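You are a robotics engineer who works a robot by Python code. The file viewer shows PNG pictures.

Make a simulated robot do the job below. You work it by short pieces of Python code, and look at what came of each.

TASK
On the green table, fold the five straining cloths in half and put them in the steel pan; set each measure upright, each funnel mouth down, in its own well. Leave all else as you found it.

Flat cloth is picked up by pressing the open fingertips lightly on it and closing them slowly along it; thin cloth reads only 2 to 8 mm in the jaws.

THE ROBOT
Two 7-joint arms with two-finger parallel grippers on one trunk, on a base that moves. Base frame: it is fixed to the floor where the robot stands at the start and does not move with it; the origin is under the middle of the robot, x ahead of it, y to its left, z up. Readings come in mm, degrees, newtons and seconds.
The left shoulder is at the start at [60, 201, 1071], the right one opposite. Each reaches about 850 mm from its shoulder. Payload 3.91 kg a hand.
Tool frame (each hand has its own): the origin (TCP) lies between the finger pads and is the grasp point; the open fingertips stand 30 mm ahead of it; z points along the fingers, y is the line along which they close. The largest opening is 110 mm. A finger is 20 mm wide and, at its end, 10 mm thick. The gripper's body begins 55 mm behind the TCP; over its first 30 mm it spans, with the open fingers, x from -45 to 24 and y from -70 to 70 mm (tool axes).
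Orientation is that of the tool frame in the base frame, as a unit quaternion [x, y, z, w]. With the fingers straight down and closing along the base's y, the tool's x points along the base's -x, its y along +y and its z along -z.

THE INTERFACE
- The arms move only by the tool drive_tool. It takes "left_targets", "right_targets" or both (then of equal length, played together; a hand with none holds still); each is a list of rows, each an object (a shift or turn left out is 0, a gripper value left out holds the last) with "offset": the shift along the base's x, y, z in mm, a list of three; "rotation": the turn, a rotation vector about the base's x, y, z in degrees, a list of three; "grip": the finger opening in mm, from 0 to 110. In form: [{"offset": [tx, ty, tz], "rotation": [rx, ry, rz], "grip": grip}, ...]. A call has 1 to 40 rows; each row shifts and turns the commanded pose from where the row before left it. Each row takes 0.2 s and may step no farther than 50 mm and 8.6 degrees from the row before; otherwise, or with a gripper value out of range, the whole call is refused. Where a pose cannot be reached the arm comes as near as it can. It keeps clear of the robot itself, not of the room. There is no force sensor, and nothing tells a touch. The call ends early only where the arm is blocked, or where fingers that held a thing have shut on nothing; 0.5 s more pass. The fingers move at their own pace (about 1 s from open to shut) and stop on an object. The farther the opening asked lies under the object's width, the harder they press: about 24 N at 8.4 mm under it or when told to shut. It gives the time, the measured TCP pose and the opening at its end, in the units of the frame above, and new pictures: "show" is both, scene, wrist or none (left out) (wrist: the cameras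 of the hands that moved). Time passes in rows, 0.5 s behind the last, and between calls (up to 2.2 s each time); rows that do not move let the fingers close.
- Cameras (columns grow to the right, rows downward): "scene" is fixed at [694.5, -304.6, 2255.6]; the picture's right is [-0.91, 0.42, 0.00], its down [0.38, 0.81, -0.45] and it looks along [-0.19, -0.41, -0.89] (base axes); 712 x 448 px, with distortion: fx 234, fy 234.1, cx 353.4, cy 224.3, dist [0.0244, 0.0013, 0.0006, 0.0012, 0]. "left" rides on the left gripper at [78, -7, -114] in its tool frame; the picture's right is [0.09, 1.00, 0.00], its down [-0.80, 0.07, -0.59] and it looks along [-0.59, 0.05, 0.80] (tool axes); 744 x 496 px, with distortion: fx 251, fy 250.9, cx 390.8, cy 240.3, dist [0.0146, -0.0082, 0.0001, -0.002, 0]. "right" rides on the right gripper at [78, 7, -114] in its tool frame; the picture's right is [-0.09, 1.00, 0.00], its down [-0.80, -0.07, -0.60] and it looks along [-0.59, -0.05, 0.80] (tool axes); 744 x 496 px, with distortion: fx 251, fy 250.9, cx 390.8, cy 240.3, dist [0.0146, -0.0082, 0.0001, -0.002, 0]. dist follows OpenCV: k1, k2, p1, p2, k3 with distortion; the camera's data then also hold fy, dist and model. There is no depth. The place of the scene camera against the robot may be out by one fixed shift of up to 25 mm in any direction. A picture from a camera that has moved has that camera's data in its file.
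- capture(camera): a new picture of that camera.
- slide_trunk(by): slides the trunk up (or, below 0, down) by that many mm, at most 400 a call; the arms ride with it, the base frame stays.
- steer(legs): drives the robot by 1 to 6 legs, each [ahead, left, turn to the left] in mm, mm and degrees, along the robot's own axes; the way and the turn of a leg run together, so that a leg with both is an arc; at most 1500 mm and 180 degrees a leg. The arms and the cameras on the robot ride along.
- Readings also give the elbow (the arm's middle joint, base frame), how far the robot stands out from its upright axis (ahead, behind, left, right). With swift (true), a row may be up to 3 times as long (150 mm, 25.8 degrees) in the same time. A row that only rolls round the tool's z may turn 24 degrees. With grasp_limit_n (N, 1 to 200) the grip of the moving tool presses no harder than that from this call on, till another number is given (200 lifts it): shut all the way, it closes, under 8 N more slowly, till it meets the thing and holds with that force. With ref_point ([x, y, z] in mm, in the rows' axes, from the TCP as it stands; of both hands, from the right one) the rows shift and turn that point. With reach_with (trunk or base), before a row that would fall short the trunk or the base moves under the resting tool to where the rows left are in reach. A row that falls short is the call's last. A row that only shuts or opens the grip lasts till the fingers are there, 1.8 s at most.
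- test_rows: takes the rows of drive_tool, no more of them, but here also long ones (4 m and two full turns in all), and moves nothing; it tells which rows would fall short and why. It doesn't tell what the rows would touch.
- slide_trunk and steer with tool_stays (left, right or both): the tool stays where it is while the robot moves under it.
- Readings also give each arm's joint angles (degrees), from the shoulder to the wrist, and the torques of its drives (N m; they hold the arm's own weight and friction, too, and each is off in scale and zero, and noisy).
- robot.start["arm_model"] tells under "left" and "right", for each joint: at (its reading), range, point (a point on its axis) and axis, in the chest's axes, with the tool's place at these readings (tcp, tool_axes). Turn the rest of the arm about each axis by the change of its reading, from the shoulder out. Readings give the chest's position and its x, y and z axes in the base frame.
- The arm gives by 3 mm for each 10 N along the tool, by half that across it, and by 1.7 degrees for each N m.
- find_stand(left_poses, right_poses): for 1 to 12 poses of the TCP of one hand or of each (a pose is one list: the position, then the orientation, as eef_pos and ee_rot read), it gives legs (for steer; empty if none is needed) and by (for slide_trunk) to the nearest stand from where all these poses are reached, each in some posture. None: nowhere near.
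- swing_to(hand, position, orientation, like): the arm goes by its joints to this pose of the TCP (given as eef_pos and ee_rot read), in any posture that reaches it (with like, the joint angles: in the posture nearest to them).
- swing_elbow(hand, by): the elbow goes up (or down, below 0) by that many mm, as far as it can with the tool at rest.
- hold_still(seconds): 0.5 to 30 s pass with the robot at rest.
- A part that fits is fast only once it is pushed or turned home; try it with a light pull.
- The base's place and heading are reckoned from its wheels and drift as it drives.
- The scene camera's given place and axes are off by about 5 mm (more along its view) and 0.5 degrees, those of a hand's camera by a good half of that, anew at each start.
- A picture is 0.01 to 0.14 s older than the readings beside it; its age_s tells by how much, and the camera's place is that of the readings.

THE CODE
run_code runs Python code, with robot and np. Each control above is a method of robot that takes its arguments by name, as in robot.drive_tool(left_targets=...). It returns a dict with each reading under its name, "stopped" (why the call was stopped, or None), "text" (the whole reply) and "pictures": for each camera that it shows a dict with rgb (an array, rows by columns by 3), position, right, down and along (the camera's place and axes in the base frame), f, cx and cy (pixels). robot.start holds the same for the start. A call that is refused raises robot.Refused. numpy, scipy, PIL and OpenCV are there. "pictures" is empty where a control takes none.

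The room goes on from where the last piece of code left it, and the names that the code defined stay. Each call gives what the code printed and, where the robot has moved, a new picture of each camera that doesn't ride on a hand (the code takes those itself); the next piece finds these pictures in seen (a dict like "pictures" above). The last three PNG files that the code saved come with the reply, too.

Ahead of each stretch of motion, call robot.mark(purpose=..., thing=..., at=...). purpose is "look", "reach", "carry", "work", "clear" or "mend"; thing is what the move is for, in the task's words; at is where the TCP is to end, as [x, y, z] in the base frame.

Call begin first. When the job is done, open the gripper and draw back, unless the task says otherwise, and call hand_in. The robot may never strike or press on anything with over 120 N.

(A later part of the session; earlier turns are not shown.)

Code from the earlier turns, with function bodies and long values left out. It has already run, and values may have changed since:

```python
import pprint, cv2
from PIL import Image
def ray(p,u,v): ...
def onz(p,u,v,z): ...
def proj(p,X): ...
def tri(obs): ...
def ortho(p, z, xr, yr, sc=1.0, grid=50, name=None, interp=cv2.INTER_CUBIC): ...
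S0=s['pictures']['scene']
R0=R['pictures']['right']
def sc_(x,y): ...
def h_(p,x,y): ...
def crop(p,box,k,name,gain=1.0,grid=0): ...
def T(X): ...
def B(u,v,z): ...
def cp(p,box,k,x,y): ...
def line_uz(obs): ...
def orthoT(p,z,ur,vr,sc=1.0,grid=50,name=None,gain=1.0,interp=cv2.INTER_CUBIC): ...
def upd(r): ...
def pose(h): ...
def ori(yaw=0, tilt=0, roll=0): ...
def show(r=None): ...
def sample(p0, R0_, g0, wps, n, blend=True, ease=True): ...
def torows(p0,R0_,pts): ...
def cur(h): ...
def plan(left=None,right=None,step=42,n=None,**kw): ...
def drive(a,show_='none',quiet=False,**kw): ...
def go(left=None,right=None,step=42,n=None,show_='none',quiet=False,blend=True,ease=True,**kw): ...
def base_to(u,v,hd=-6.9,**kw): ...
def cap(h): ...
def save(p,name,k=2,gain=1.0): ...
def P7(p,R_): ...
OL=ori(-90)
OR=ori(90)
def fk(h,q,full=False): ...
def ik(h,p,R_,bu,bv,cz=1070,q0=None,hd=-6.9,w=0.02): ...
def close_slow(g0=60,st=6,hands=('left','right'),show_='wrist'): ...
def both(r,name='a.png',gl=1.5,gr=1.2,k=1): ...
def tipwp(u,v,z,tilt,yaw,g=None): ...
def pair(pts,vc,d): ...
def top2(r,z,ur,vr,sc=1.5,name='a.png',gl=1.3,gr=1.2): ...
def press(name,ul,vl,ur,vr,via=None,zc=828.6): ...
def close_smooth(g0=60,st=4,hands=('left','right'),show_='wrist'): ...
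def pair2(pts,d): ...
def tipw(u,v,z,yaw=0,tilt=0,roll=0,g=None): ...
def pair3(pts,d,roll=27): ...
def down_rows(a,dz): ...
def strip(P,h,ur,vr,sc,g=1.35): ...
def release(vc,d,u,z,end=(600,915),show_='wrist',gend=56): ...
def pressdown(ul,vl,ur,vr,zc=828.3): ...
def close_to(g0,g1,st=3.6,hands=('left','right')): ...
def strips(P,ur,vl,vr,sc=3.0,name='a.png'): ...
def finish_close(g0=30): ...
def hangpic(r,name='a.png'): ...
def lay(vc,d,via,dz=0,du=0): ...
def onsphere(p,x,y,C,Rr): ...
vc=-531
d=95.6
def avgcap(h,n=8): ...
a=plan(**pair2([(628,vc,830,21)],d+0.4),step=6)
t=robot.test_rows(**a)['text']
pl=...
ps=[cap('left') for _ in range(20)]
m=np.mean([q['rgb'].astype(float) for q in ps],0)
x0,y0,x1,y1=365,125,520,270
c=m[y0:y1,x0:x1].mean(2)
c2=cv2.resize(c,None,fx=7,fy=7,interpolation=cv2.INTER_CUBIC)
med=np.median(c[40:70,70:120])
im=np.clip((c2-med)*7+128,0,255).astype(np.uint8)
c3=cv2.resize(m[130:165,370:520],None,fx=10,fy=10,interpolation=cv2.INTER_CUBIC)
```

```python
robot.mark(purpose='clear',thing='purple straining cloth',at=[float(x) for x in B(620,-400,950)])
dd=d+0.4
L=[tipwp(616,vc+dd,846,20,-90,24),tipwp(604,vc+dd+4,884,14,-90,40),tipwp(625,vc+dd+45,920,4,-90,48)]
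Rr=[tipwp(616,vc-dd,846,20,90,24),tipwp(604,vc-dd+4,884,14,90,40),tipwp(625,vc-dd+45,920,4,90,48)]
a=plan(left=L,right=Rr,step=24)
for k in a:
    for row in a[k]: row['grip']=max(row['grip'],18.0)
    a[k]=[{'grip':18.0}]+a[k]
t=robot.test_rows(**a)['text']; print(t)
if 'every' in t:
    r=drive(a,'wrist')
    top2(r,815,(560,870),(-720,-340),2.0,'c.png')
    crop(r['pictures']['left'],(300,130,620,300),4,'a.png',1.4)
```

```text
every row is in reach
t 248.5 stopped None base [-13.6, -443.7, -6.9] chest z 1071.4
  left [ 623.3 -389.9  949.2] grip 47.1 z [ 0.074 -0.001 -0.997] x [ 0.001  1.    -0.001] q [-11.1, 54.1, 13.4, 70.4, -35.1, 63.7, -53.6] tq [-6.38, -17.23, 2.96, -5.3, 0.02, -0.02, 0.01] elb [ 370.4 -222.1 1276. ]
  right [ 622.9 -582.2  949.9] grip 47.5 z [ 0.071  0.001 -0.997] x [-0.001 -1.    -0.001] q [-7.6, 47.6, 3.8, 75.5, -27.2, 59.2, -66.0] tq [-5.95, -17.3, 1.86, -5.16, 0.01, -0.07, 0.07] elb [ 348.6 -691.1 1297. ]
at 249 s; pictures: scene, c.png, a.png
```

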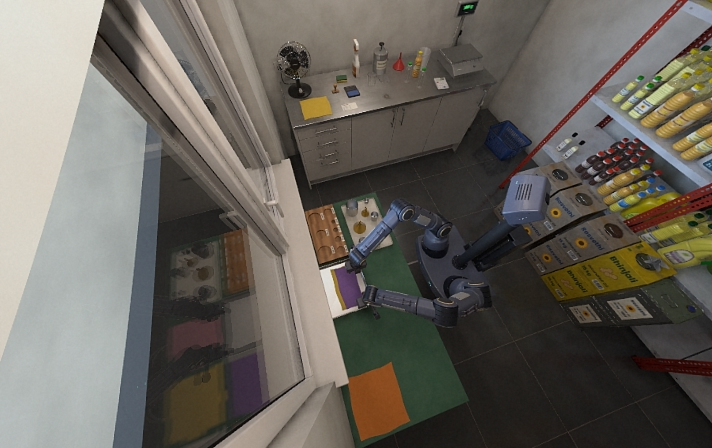

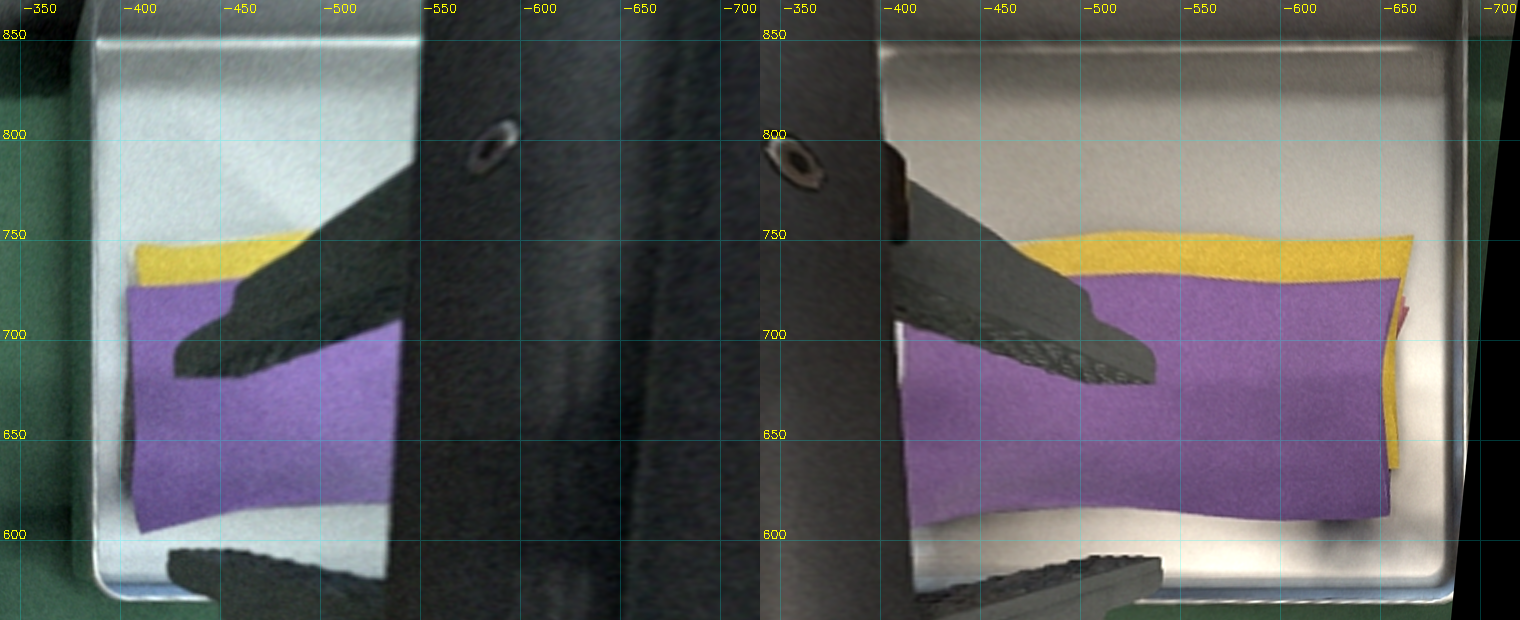

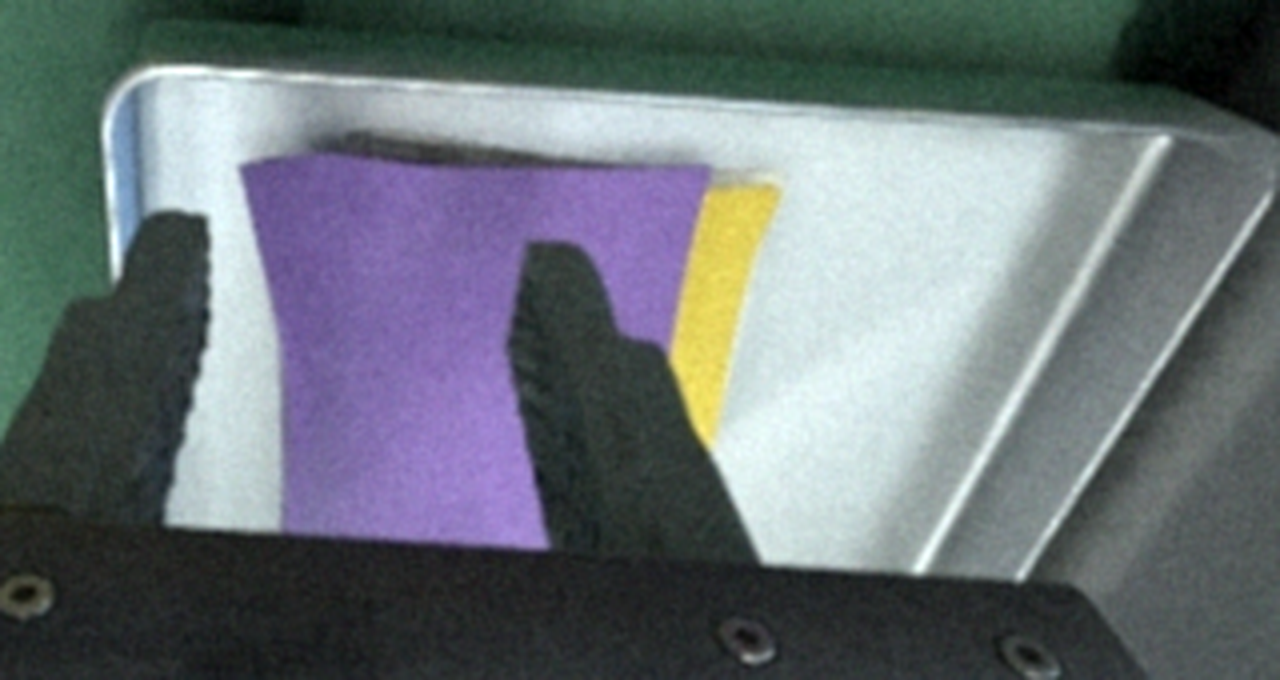

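```python
robot.mark(purpose='reach',thing='orange straining cloth',at=[float(x) for x in B(710,141,829)])
r=base_to(42,40)
a=plan(left=[(B(705,141,897),OL)],right=[(B(703,-51,897),OR)],step=30)
t=robot.test_rows(**a)['text']; print(t)
if 'every' in t:
    r=drive(a,'wrist')
    a1=orthoT(r['pictures']['left'],801,(560,860),(60,220),3,20,None,1.3);a2=orthoT(r['pictures']['right'],801,(560,860),(-130,30),3,20,None,1.2)
    Image.fromarray(np.hstack([a1,a2])).save('a.png')
```

```text
t 251.4 stopped None base [56.7, 30.7, -7.5] chest z 1071.4
  left [629.8  85.6 949.5] grip 47.1 z [ 0.074 -0.001 -0.997] x [ 0.007  1.    -0.001] q [-11.1, 54.1, 13.4, 70.4, -35.1, 63.7, -53.6] tq [-6.02, -17.25, 2.78, -5.43, -0.08, 0.0, 0.04] elb [ 378.1  255.3 1276. ]
  right [ 628.4 -106.7  949.9] grip 47.5 z [ 0.071  0.001 -0.997] x [-0.008 -1.    -0.002] q [-7.6, 47.6, 3.7, 75.5, -27.2, 59.2, -66.0] tq [-6.03, -16.54, 2.11, -5.48, 0.09, -0.04, -0.01] elb [ 353.2 -213.1 1297. ]
every row is in reach
t 252.9 stopped None base [56.7, 30.6, -7.5] chest z 1071.4
  left [705.  141.9 896.8] grip 47.1 z [ 0.002 -0.004 -1.   ] x [ 0.004  1.    -0.004] q [-4.5, 69.1, 13.2, 45.0, -33.6, 73.0, -68.2] tq [-7.06, -20.38, 2.11, -5.41, -0.06, -0.1, 0.04] elb [ 423.6  253.7 1194. ]
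  right [702.8 -50.5 897. ] grip 47.5 z [-0.     0.003 -1.   ] x [ 0.    -1.    -0.003] q [-9.9, 70.2, 4.9, 43.3, -25.4, 72.3, -69.7] tq [-7.32, -20.33, 1.53, -5.73, 0.04, 0.02, 0.0] elb [ 419.6 -154.7 1198. ]
at 253 s; pictures: scene, a.png
```

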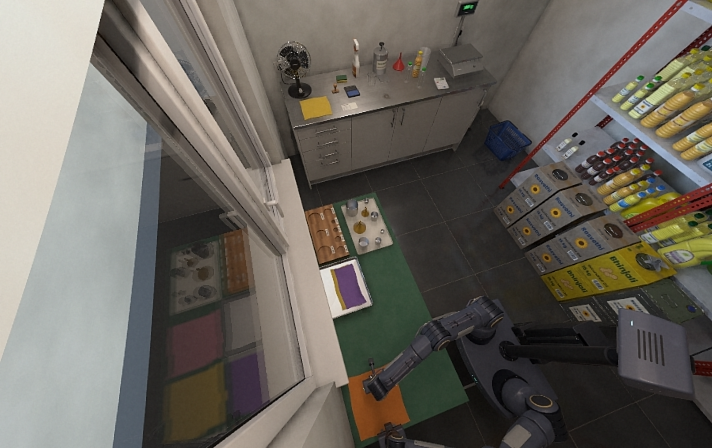

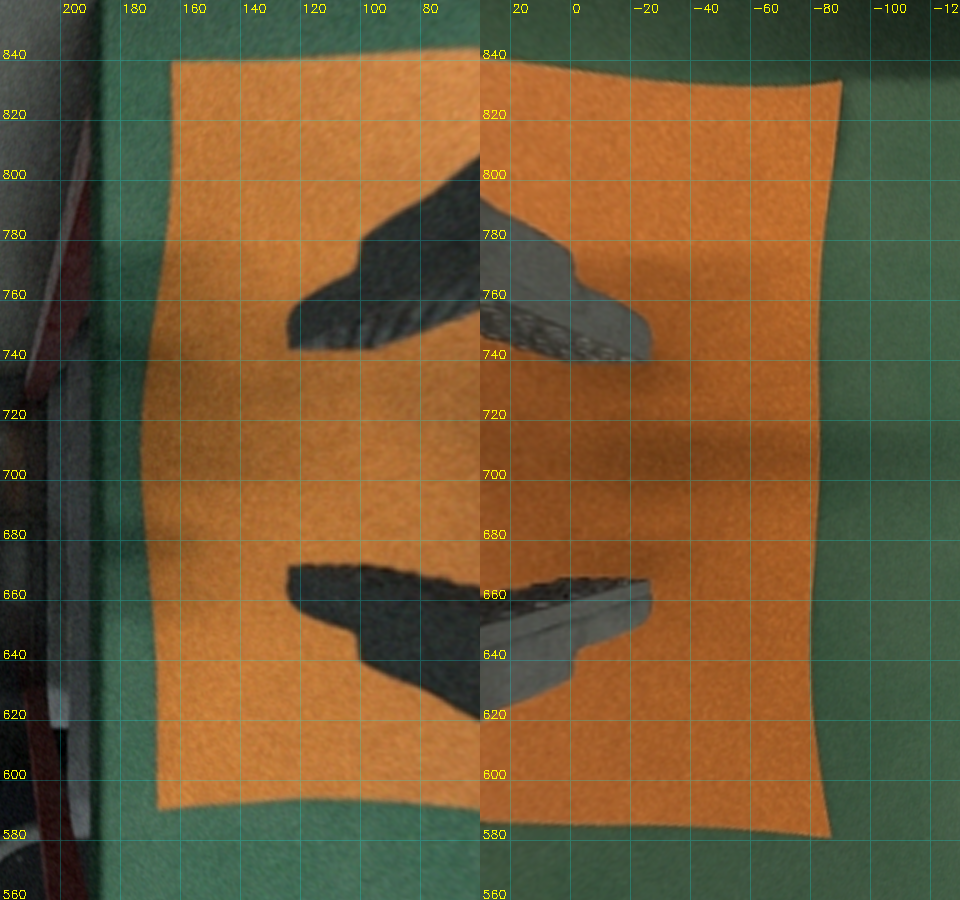

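```python
r=pressdown(714.3,141,711.3,-54)
P0=r['pictures']
r=close_to(48,30)
P1=r['pictures']
print(r['stopped'])
strips([P0,P1],(650,770),(100,185),(-100,-15),3.2)
```

```text
t 254.1 stopped None base [56.7, 30.6, -7.5] chest z 1071.6
  left [714.4 141.6 831.1] grip 47.1 z [ 0.001 -0.001 -1.   ] x [ 0.001  1.    -0.001] q [-3.1, 77.2, 12.0, 40.0, -34.2, 69.0, -69.5] tq [-5.68, -17.34, 1.46, -4.24, -0.09, -0.28, 0.01] elb [ 438.8  244.5 1148. ]
  right [711.5 -53.8 831.4] grip 47.5 z [ 0.001  0.001 -1.   ] x [ 0.    -1.    -0.001] q [-7.7, 78.1, 4.2, 38.8, -25.9, 68.2, -70.9] tq [-6.73, -18.31, 0.79, -4.51, 0.04, -0.22, 0.0] elb [ 433.9 -149.  1153. ]
None
at 257 s; pictures: scene, a.png
```

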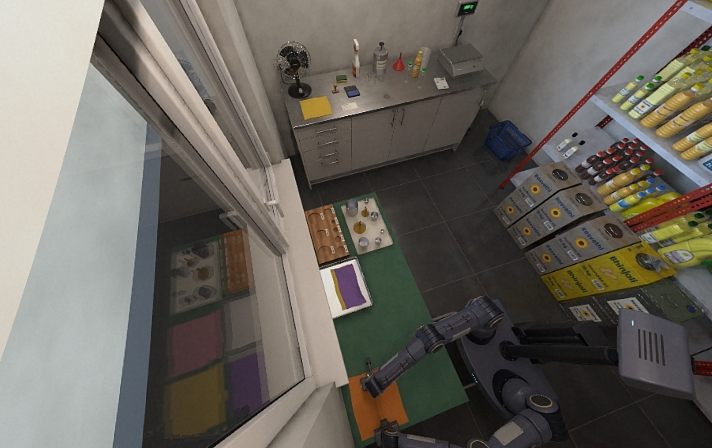

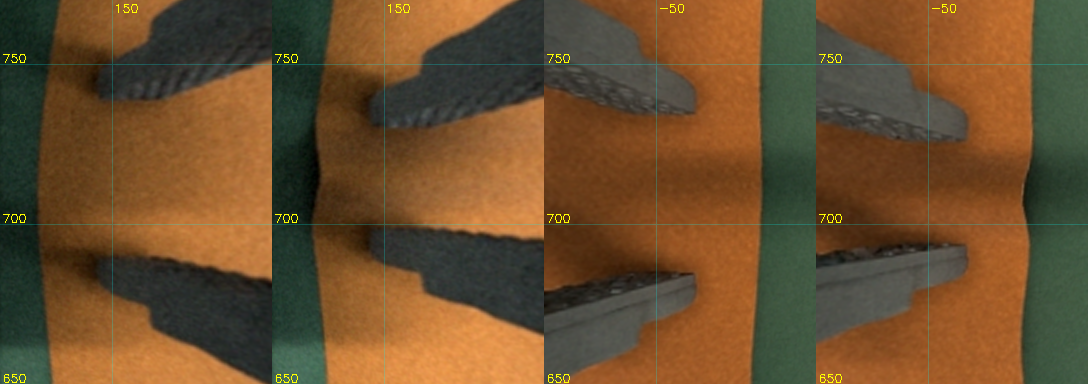

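```python
r=finish_close()
P2=r['pictures']
strips([P1,P2],(570,850),(100,195),(-105,-10),2.6)
```

```text
t 259.9 stopped None base [56.7, 30.6, -7.5] chest z 1071.4
  left [715.1 141.7 831. ] grip 1.9 z [ 0.006  0.    -1.   ] x [-0.004  1.     0.   ] q [-3.2, 77.2, 11.9, 40.0, -34.1, 68.9, -69.1] tq [-6.47, -17.37, 1.58, -3.22, 0.15, 0.16, 0.07] elb [ 438.8  244.5 1148. ]
  right [711.4 -53.6 831.4] grip 1.9 z [ 0.004  0.002 -1.   ] x [-0.001 -1.    -0.002] q [-7.7, 77.9, 4.2, 39.2, -25.9, 68.0, -70.7] tq [-6.8, -18.14, 1.19, -3.92, 0.16, -0.24, 0.03] elb [ 434.  -148.9 1153. ]
at 260 s; pictures: scene, a.png
```

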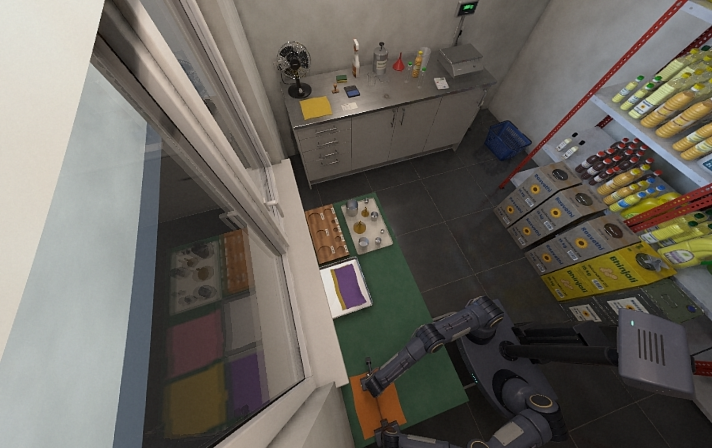

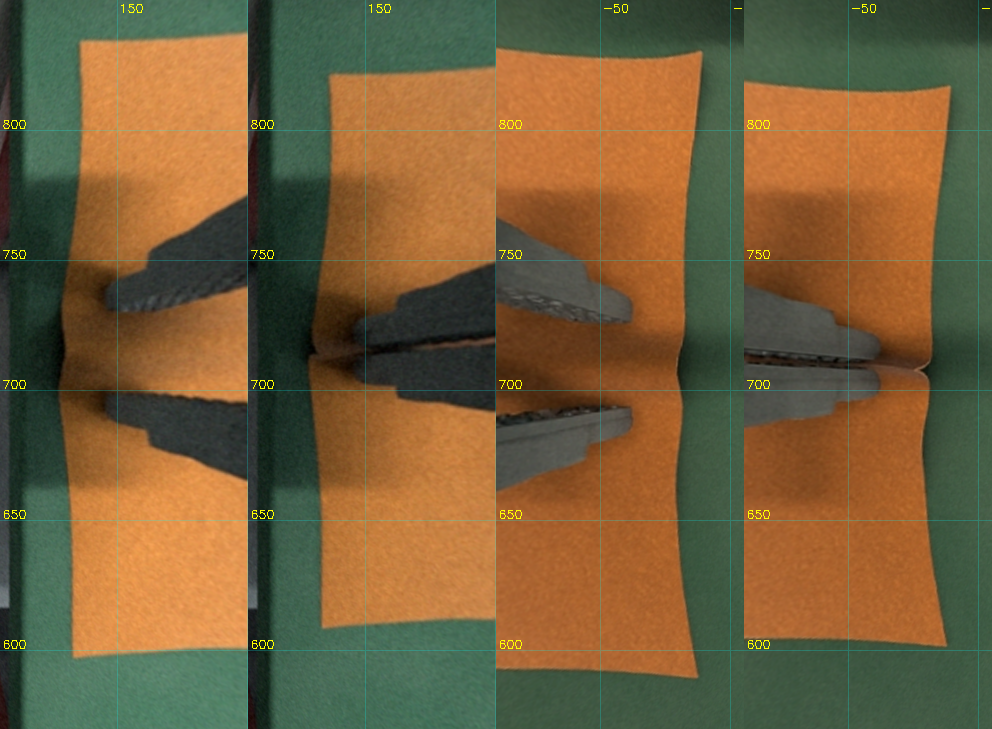

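```python
robot.mark(purpose='work',thing='fold the orange straining cloth in half',at=[float(x) for x in B(690,141,997)])
a=plan(left=[(B(712,141,900),OL),(B(690,141.8,997),OL)],right=[(B(710,-54,900),OR),(B(690,-54.5,997),OR)],step=22)
t=robot.test_rows(**a)['text'];print(t)
if 'every' in t:
    r=drive(a,'wrist'); hangpic(r,'h.png')
```

```text
every row is in reach
t 262.2 stopped None base [56.7, 30.6, -7.5] chest z 1071.4
  left [689.8 141.7 997. ] grip 1.9 z [ 0.    -0.003 -1.   ] x [-0.004  1.    -0.003] q [-8.0, 59.8, 13.3, 45.4, -31.0, 82.3, -68.1] tq [-6.95, -19.2, 2.3, -5.63, -0.04, 0.01, 0.06] elb [ 399.   256.8 1245. ]
  right [689.8 -53.8 997.2] grip 1.9 z [ 0.001  0.004 -1.   ] x [ 0.    -1.    -0.004] q [-12.8, 61.2, 5.3, 43.3, -24.1, 81.8, -70.0] tq [-6.38, -19.64, 1.24, -6.1, -0.02, 0.06, 0.04] elb [ 395.2 -160.7 1247. ]
at 263 s; pictures: scene, h.png
```

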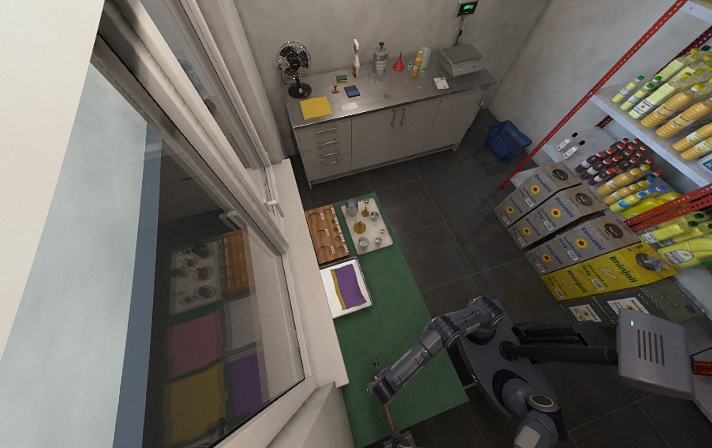

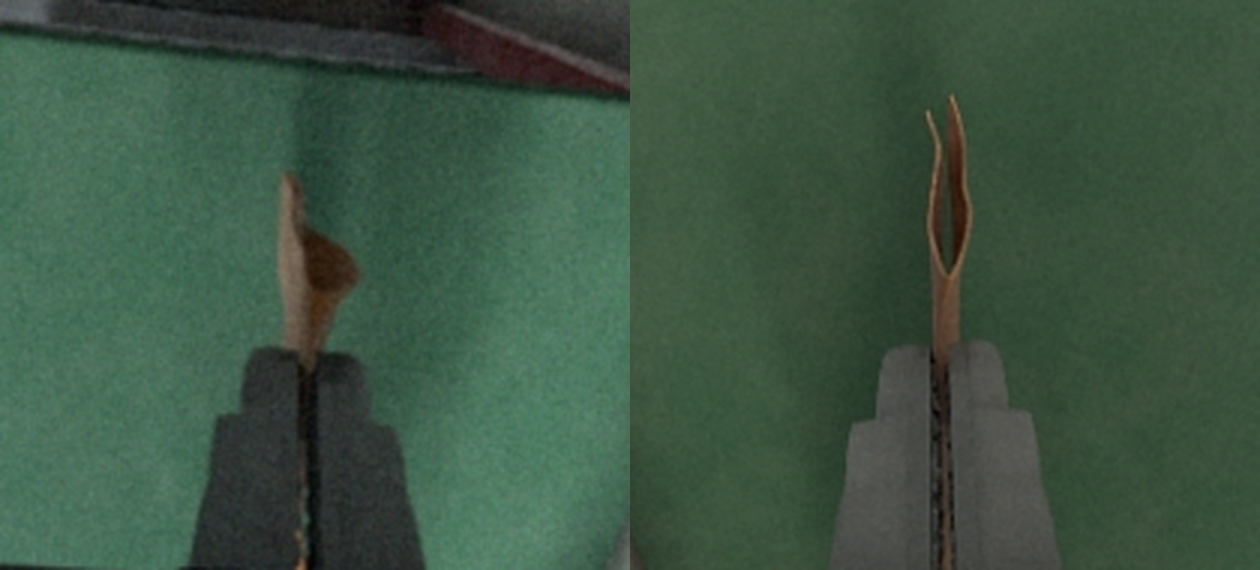

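```python
robot.mark(purpose='carry',thing='orange straining cloth to the steel pan',at=[float(x) for x in B(628,-433,865)])
r=base_to(38,-535)
pl=cap('left');pr=cap('right')
PR_pan1=pr
top2({'pictures':{'left':pl,'right':pr}},815,(560,870),(-720,-340),2.0,'c.png')
save(pr,'b.png',2,1.2)
```

```text
t 266.4 stopped None base [-23.8, -537.1, -6.3] chest z 1071.4
  left [ 680.8 -420.5  997.1] grip 1.9 z [ 0.    -0.003 -1.   ] x [-0.021  1.    -0.003] q [-7.9, 59.9, 13.3, 45.3, -31.0, 82.3, -68.1] tq [-6.67, -19.28, 2.34, -5.7, -0.02, 0.0, 0.03] elb [ 387.3 -311.7 1245. ]
  right [ 684.2 -616.4  997.4] grip 1.9 z [ 0.003  0.    -1.   ] x [ 0.017 -1.    -0.   ] q [-12.9, 61.3, 5.3, 43.0, -24.2, 82.0, -70.0] tq [-6.38, -19.95, 1.01, -6.19, -0.17, 0.14, 0.07] elb [ 391.3 -728.3 1247. ]
at 267 s; pictures: scene, c.png, b.png
```

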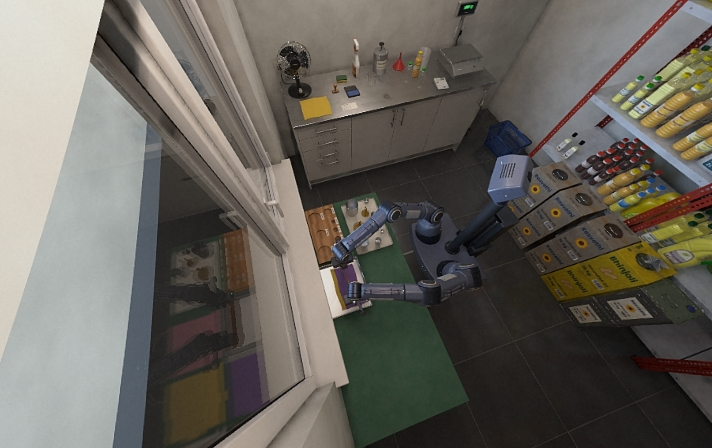

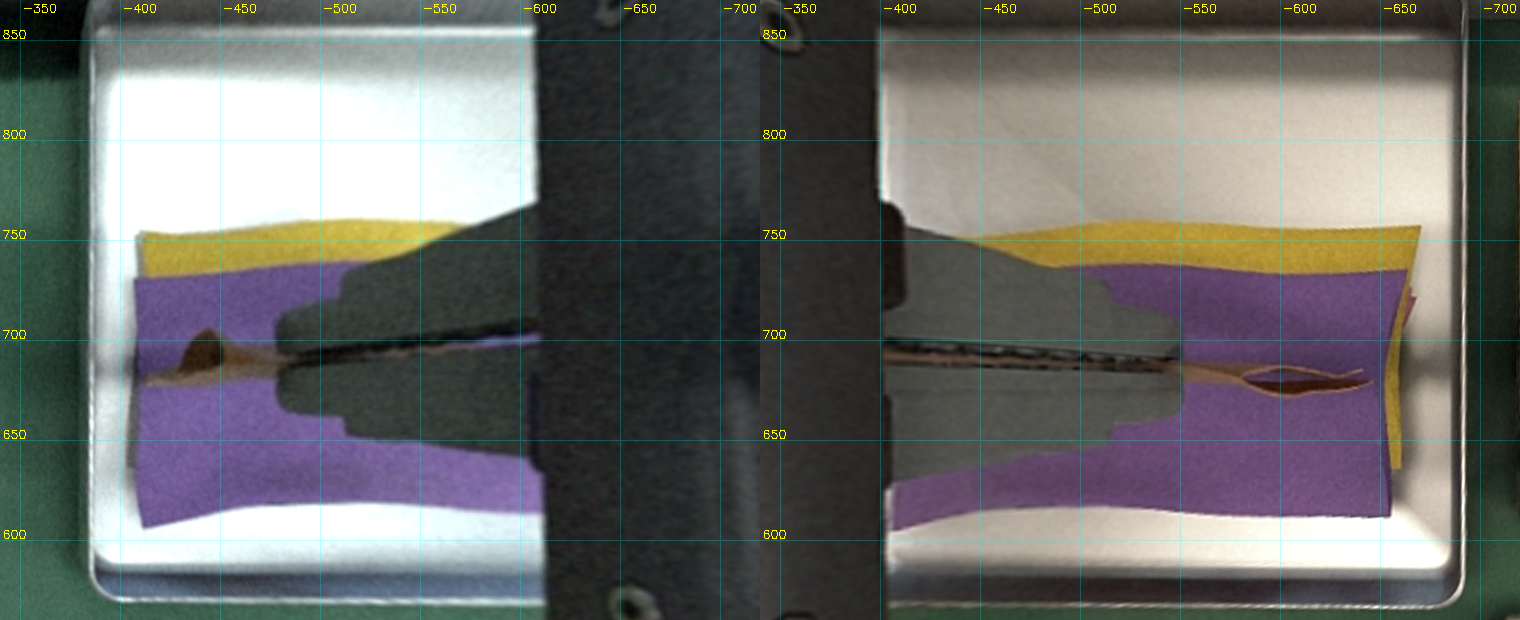

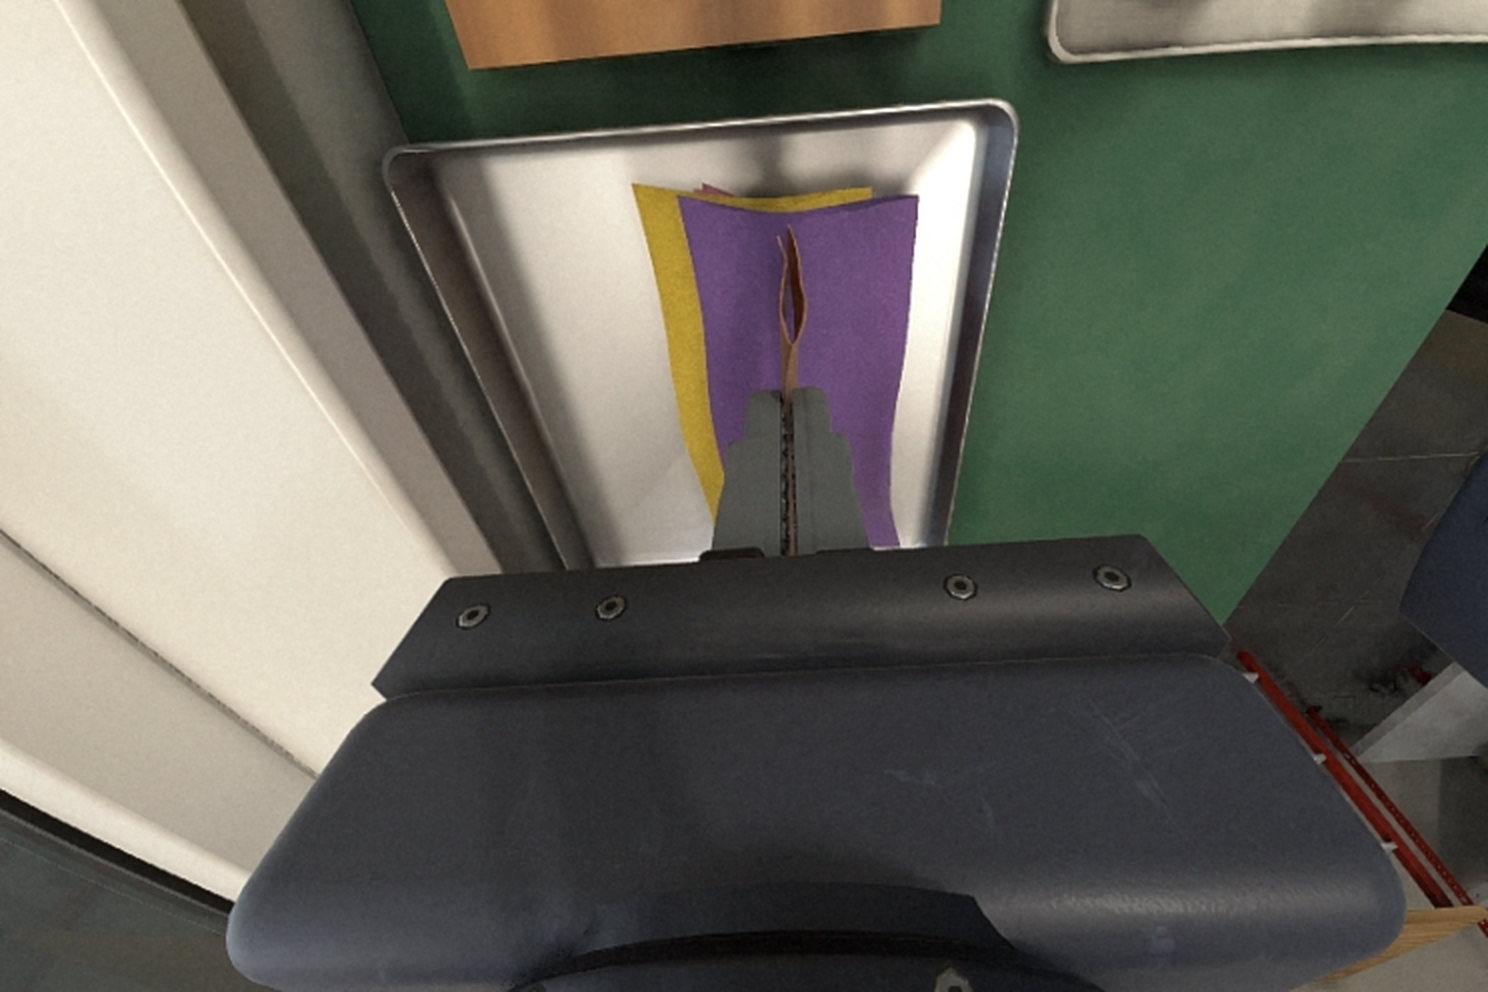

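```python
vc=-532;d=98.6
r=lay(vc,d,[(702,-526,973,10)],dz=7,du=-6)
```

```text
every row is in reach
t 272.6 stopped None base [-23.7, -537.0, -6.3] chest z 1071.4
  left [ 631.1 -434.5  861.7] grip 1.9 z [ 0.417 -0.002 -0.909] x [ 0.006  1.    -0.   ] q [-16.7, 54.2, -7.6, 91.1, -52.5, 21.8, -34.7] tq [-5.6, -16.23, 0.62, -4.48, -0.2, -0.1, 0.06] elb [ 361.2 -338.1 1284. ]
  right [ 631.3 -631.4  861.9] grip 1.9 z [ 0.419  0.005 -0.908] x [ 0.001 -1.    -0.004] q [-21.2, 54.5, -14.6, 91.8, -41.8, 18.5, -41.1] tq [-5.01, -16.31, 0.08, -4.37, -0.13, -0.01, 0.04] elb [ 358.7 -708.  1290. ]
at 273 s; pictures: scene, a.png, b.png
```

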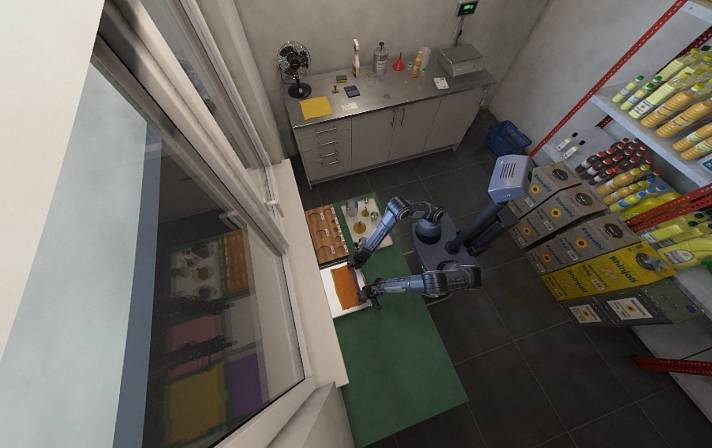

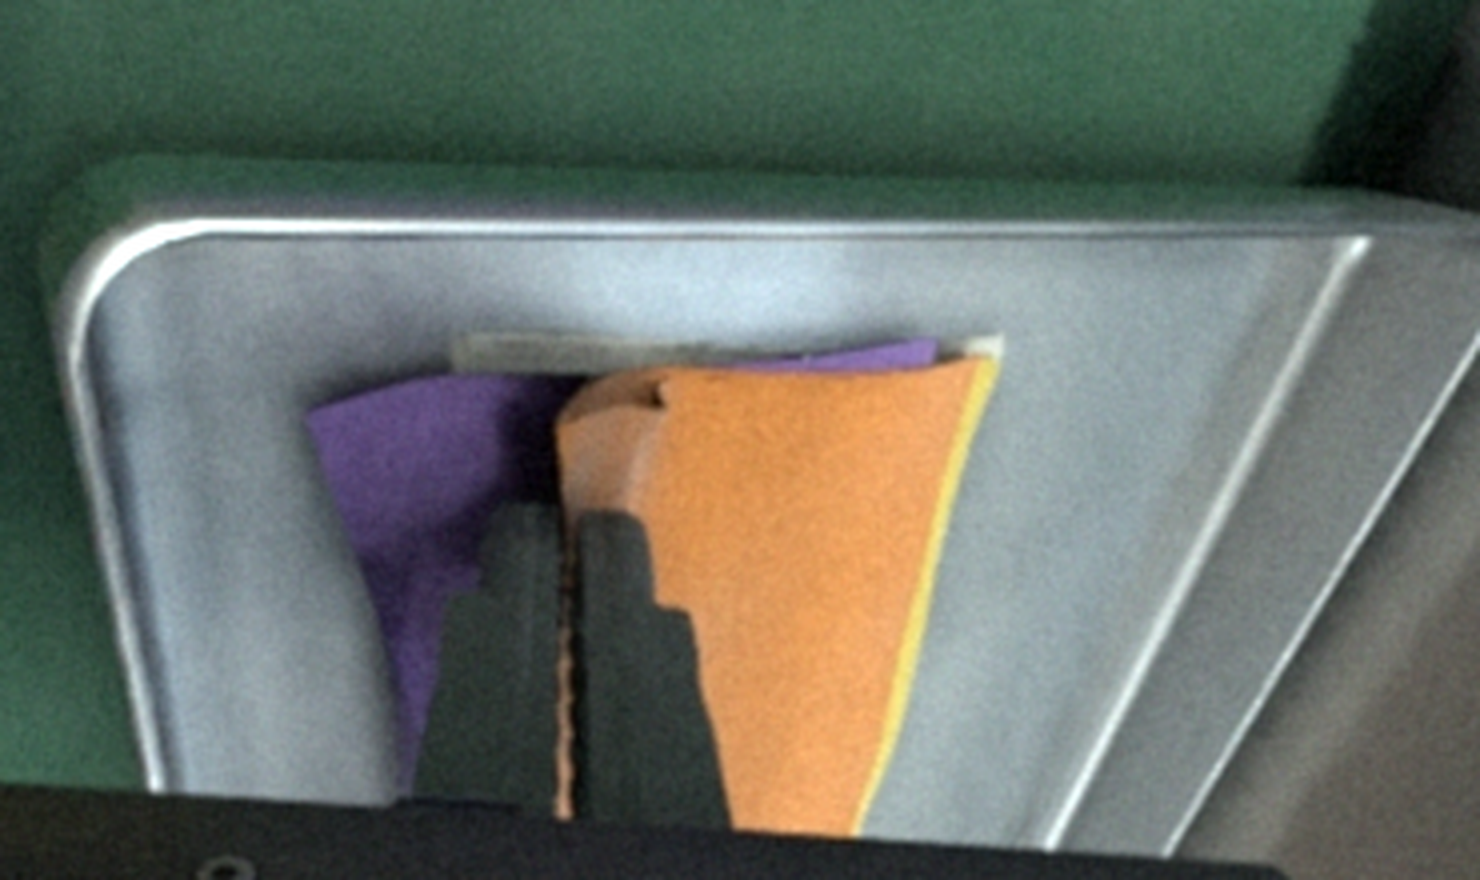

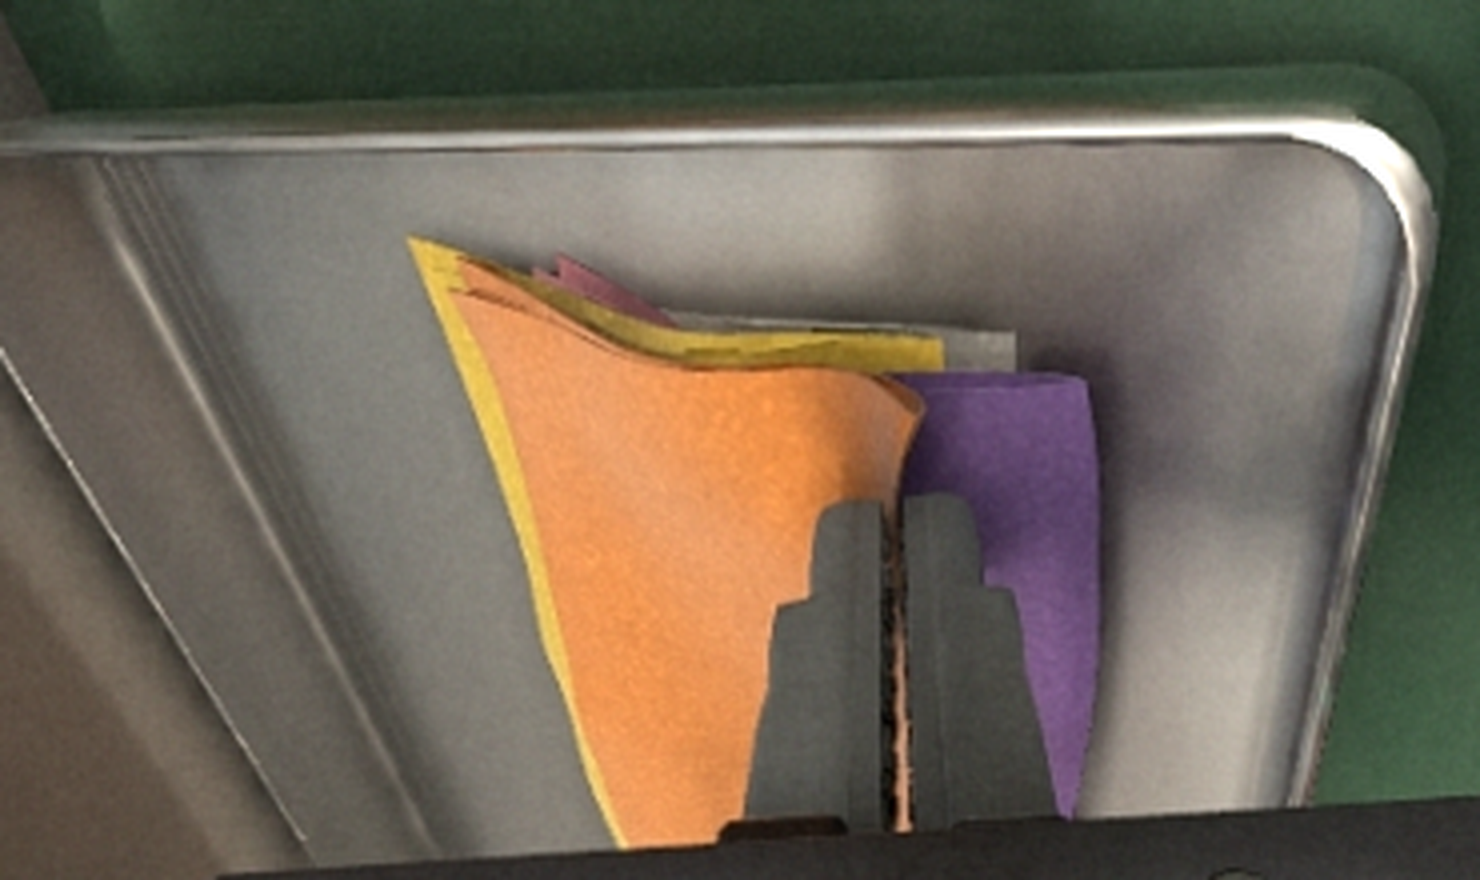

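```python
ps=[cap('scene') for _ in range(16)]
Sa=dict(ps[-1]); Sa['rgb']=np.mean([q['rgb'].astype(float) for q in ps],0).round().astype(np.uint8)
crop(S0,(298,185,402,272),12,'a.png',1.3)
crop(Sa,(298,185,402,272),12,'b.png',1.3)
save(R0,'c.png',2,1.2)
```

```text
at 273 s; pictures: a.png, b.png, c.png
```

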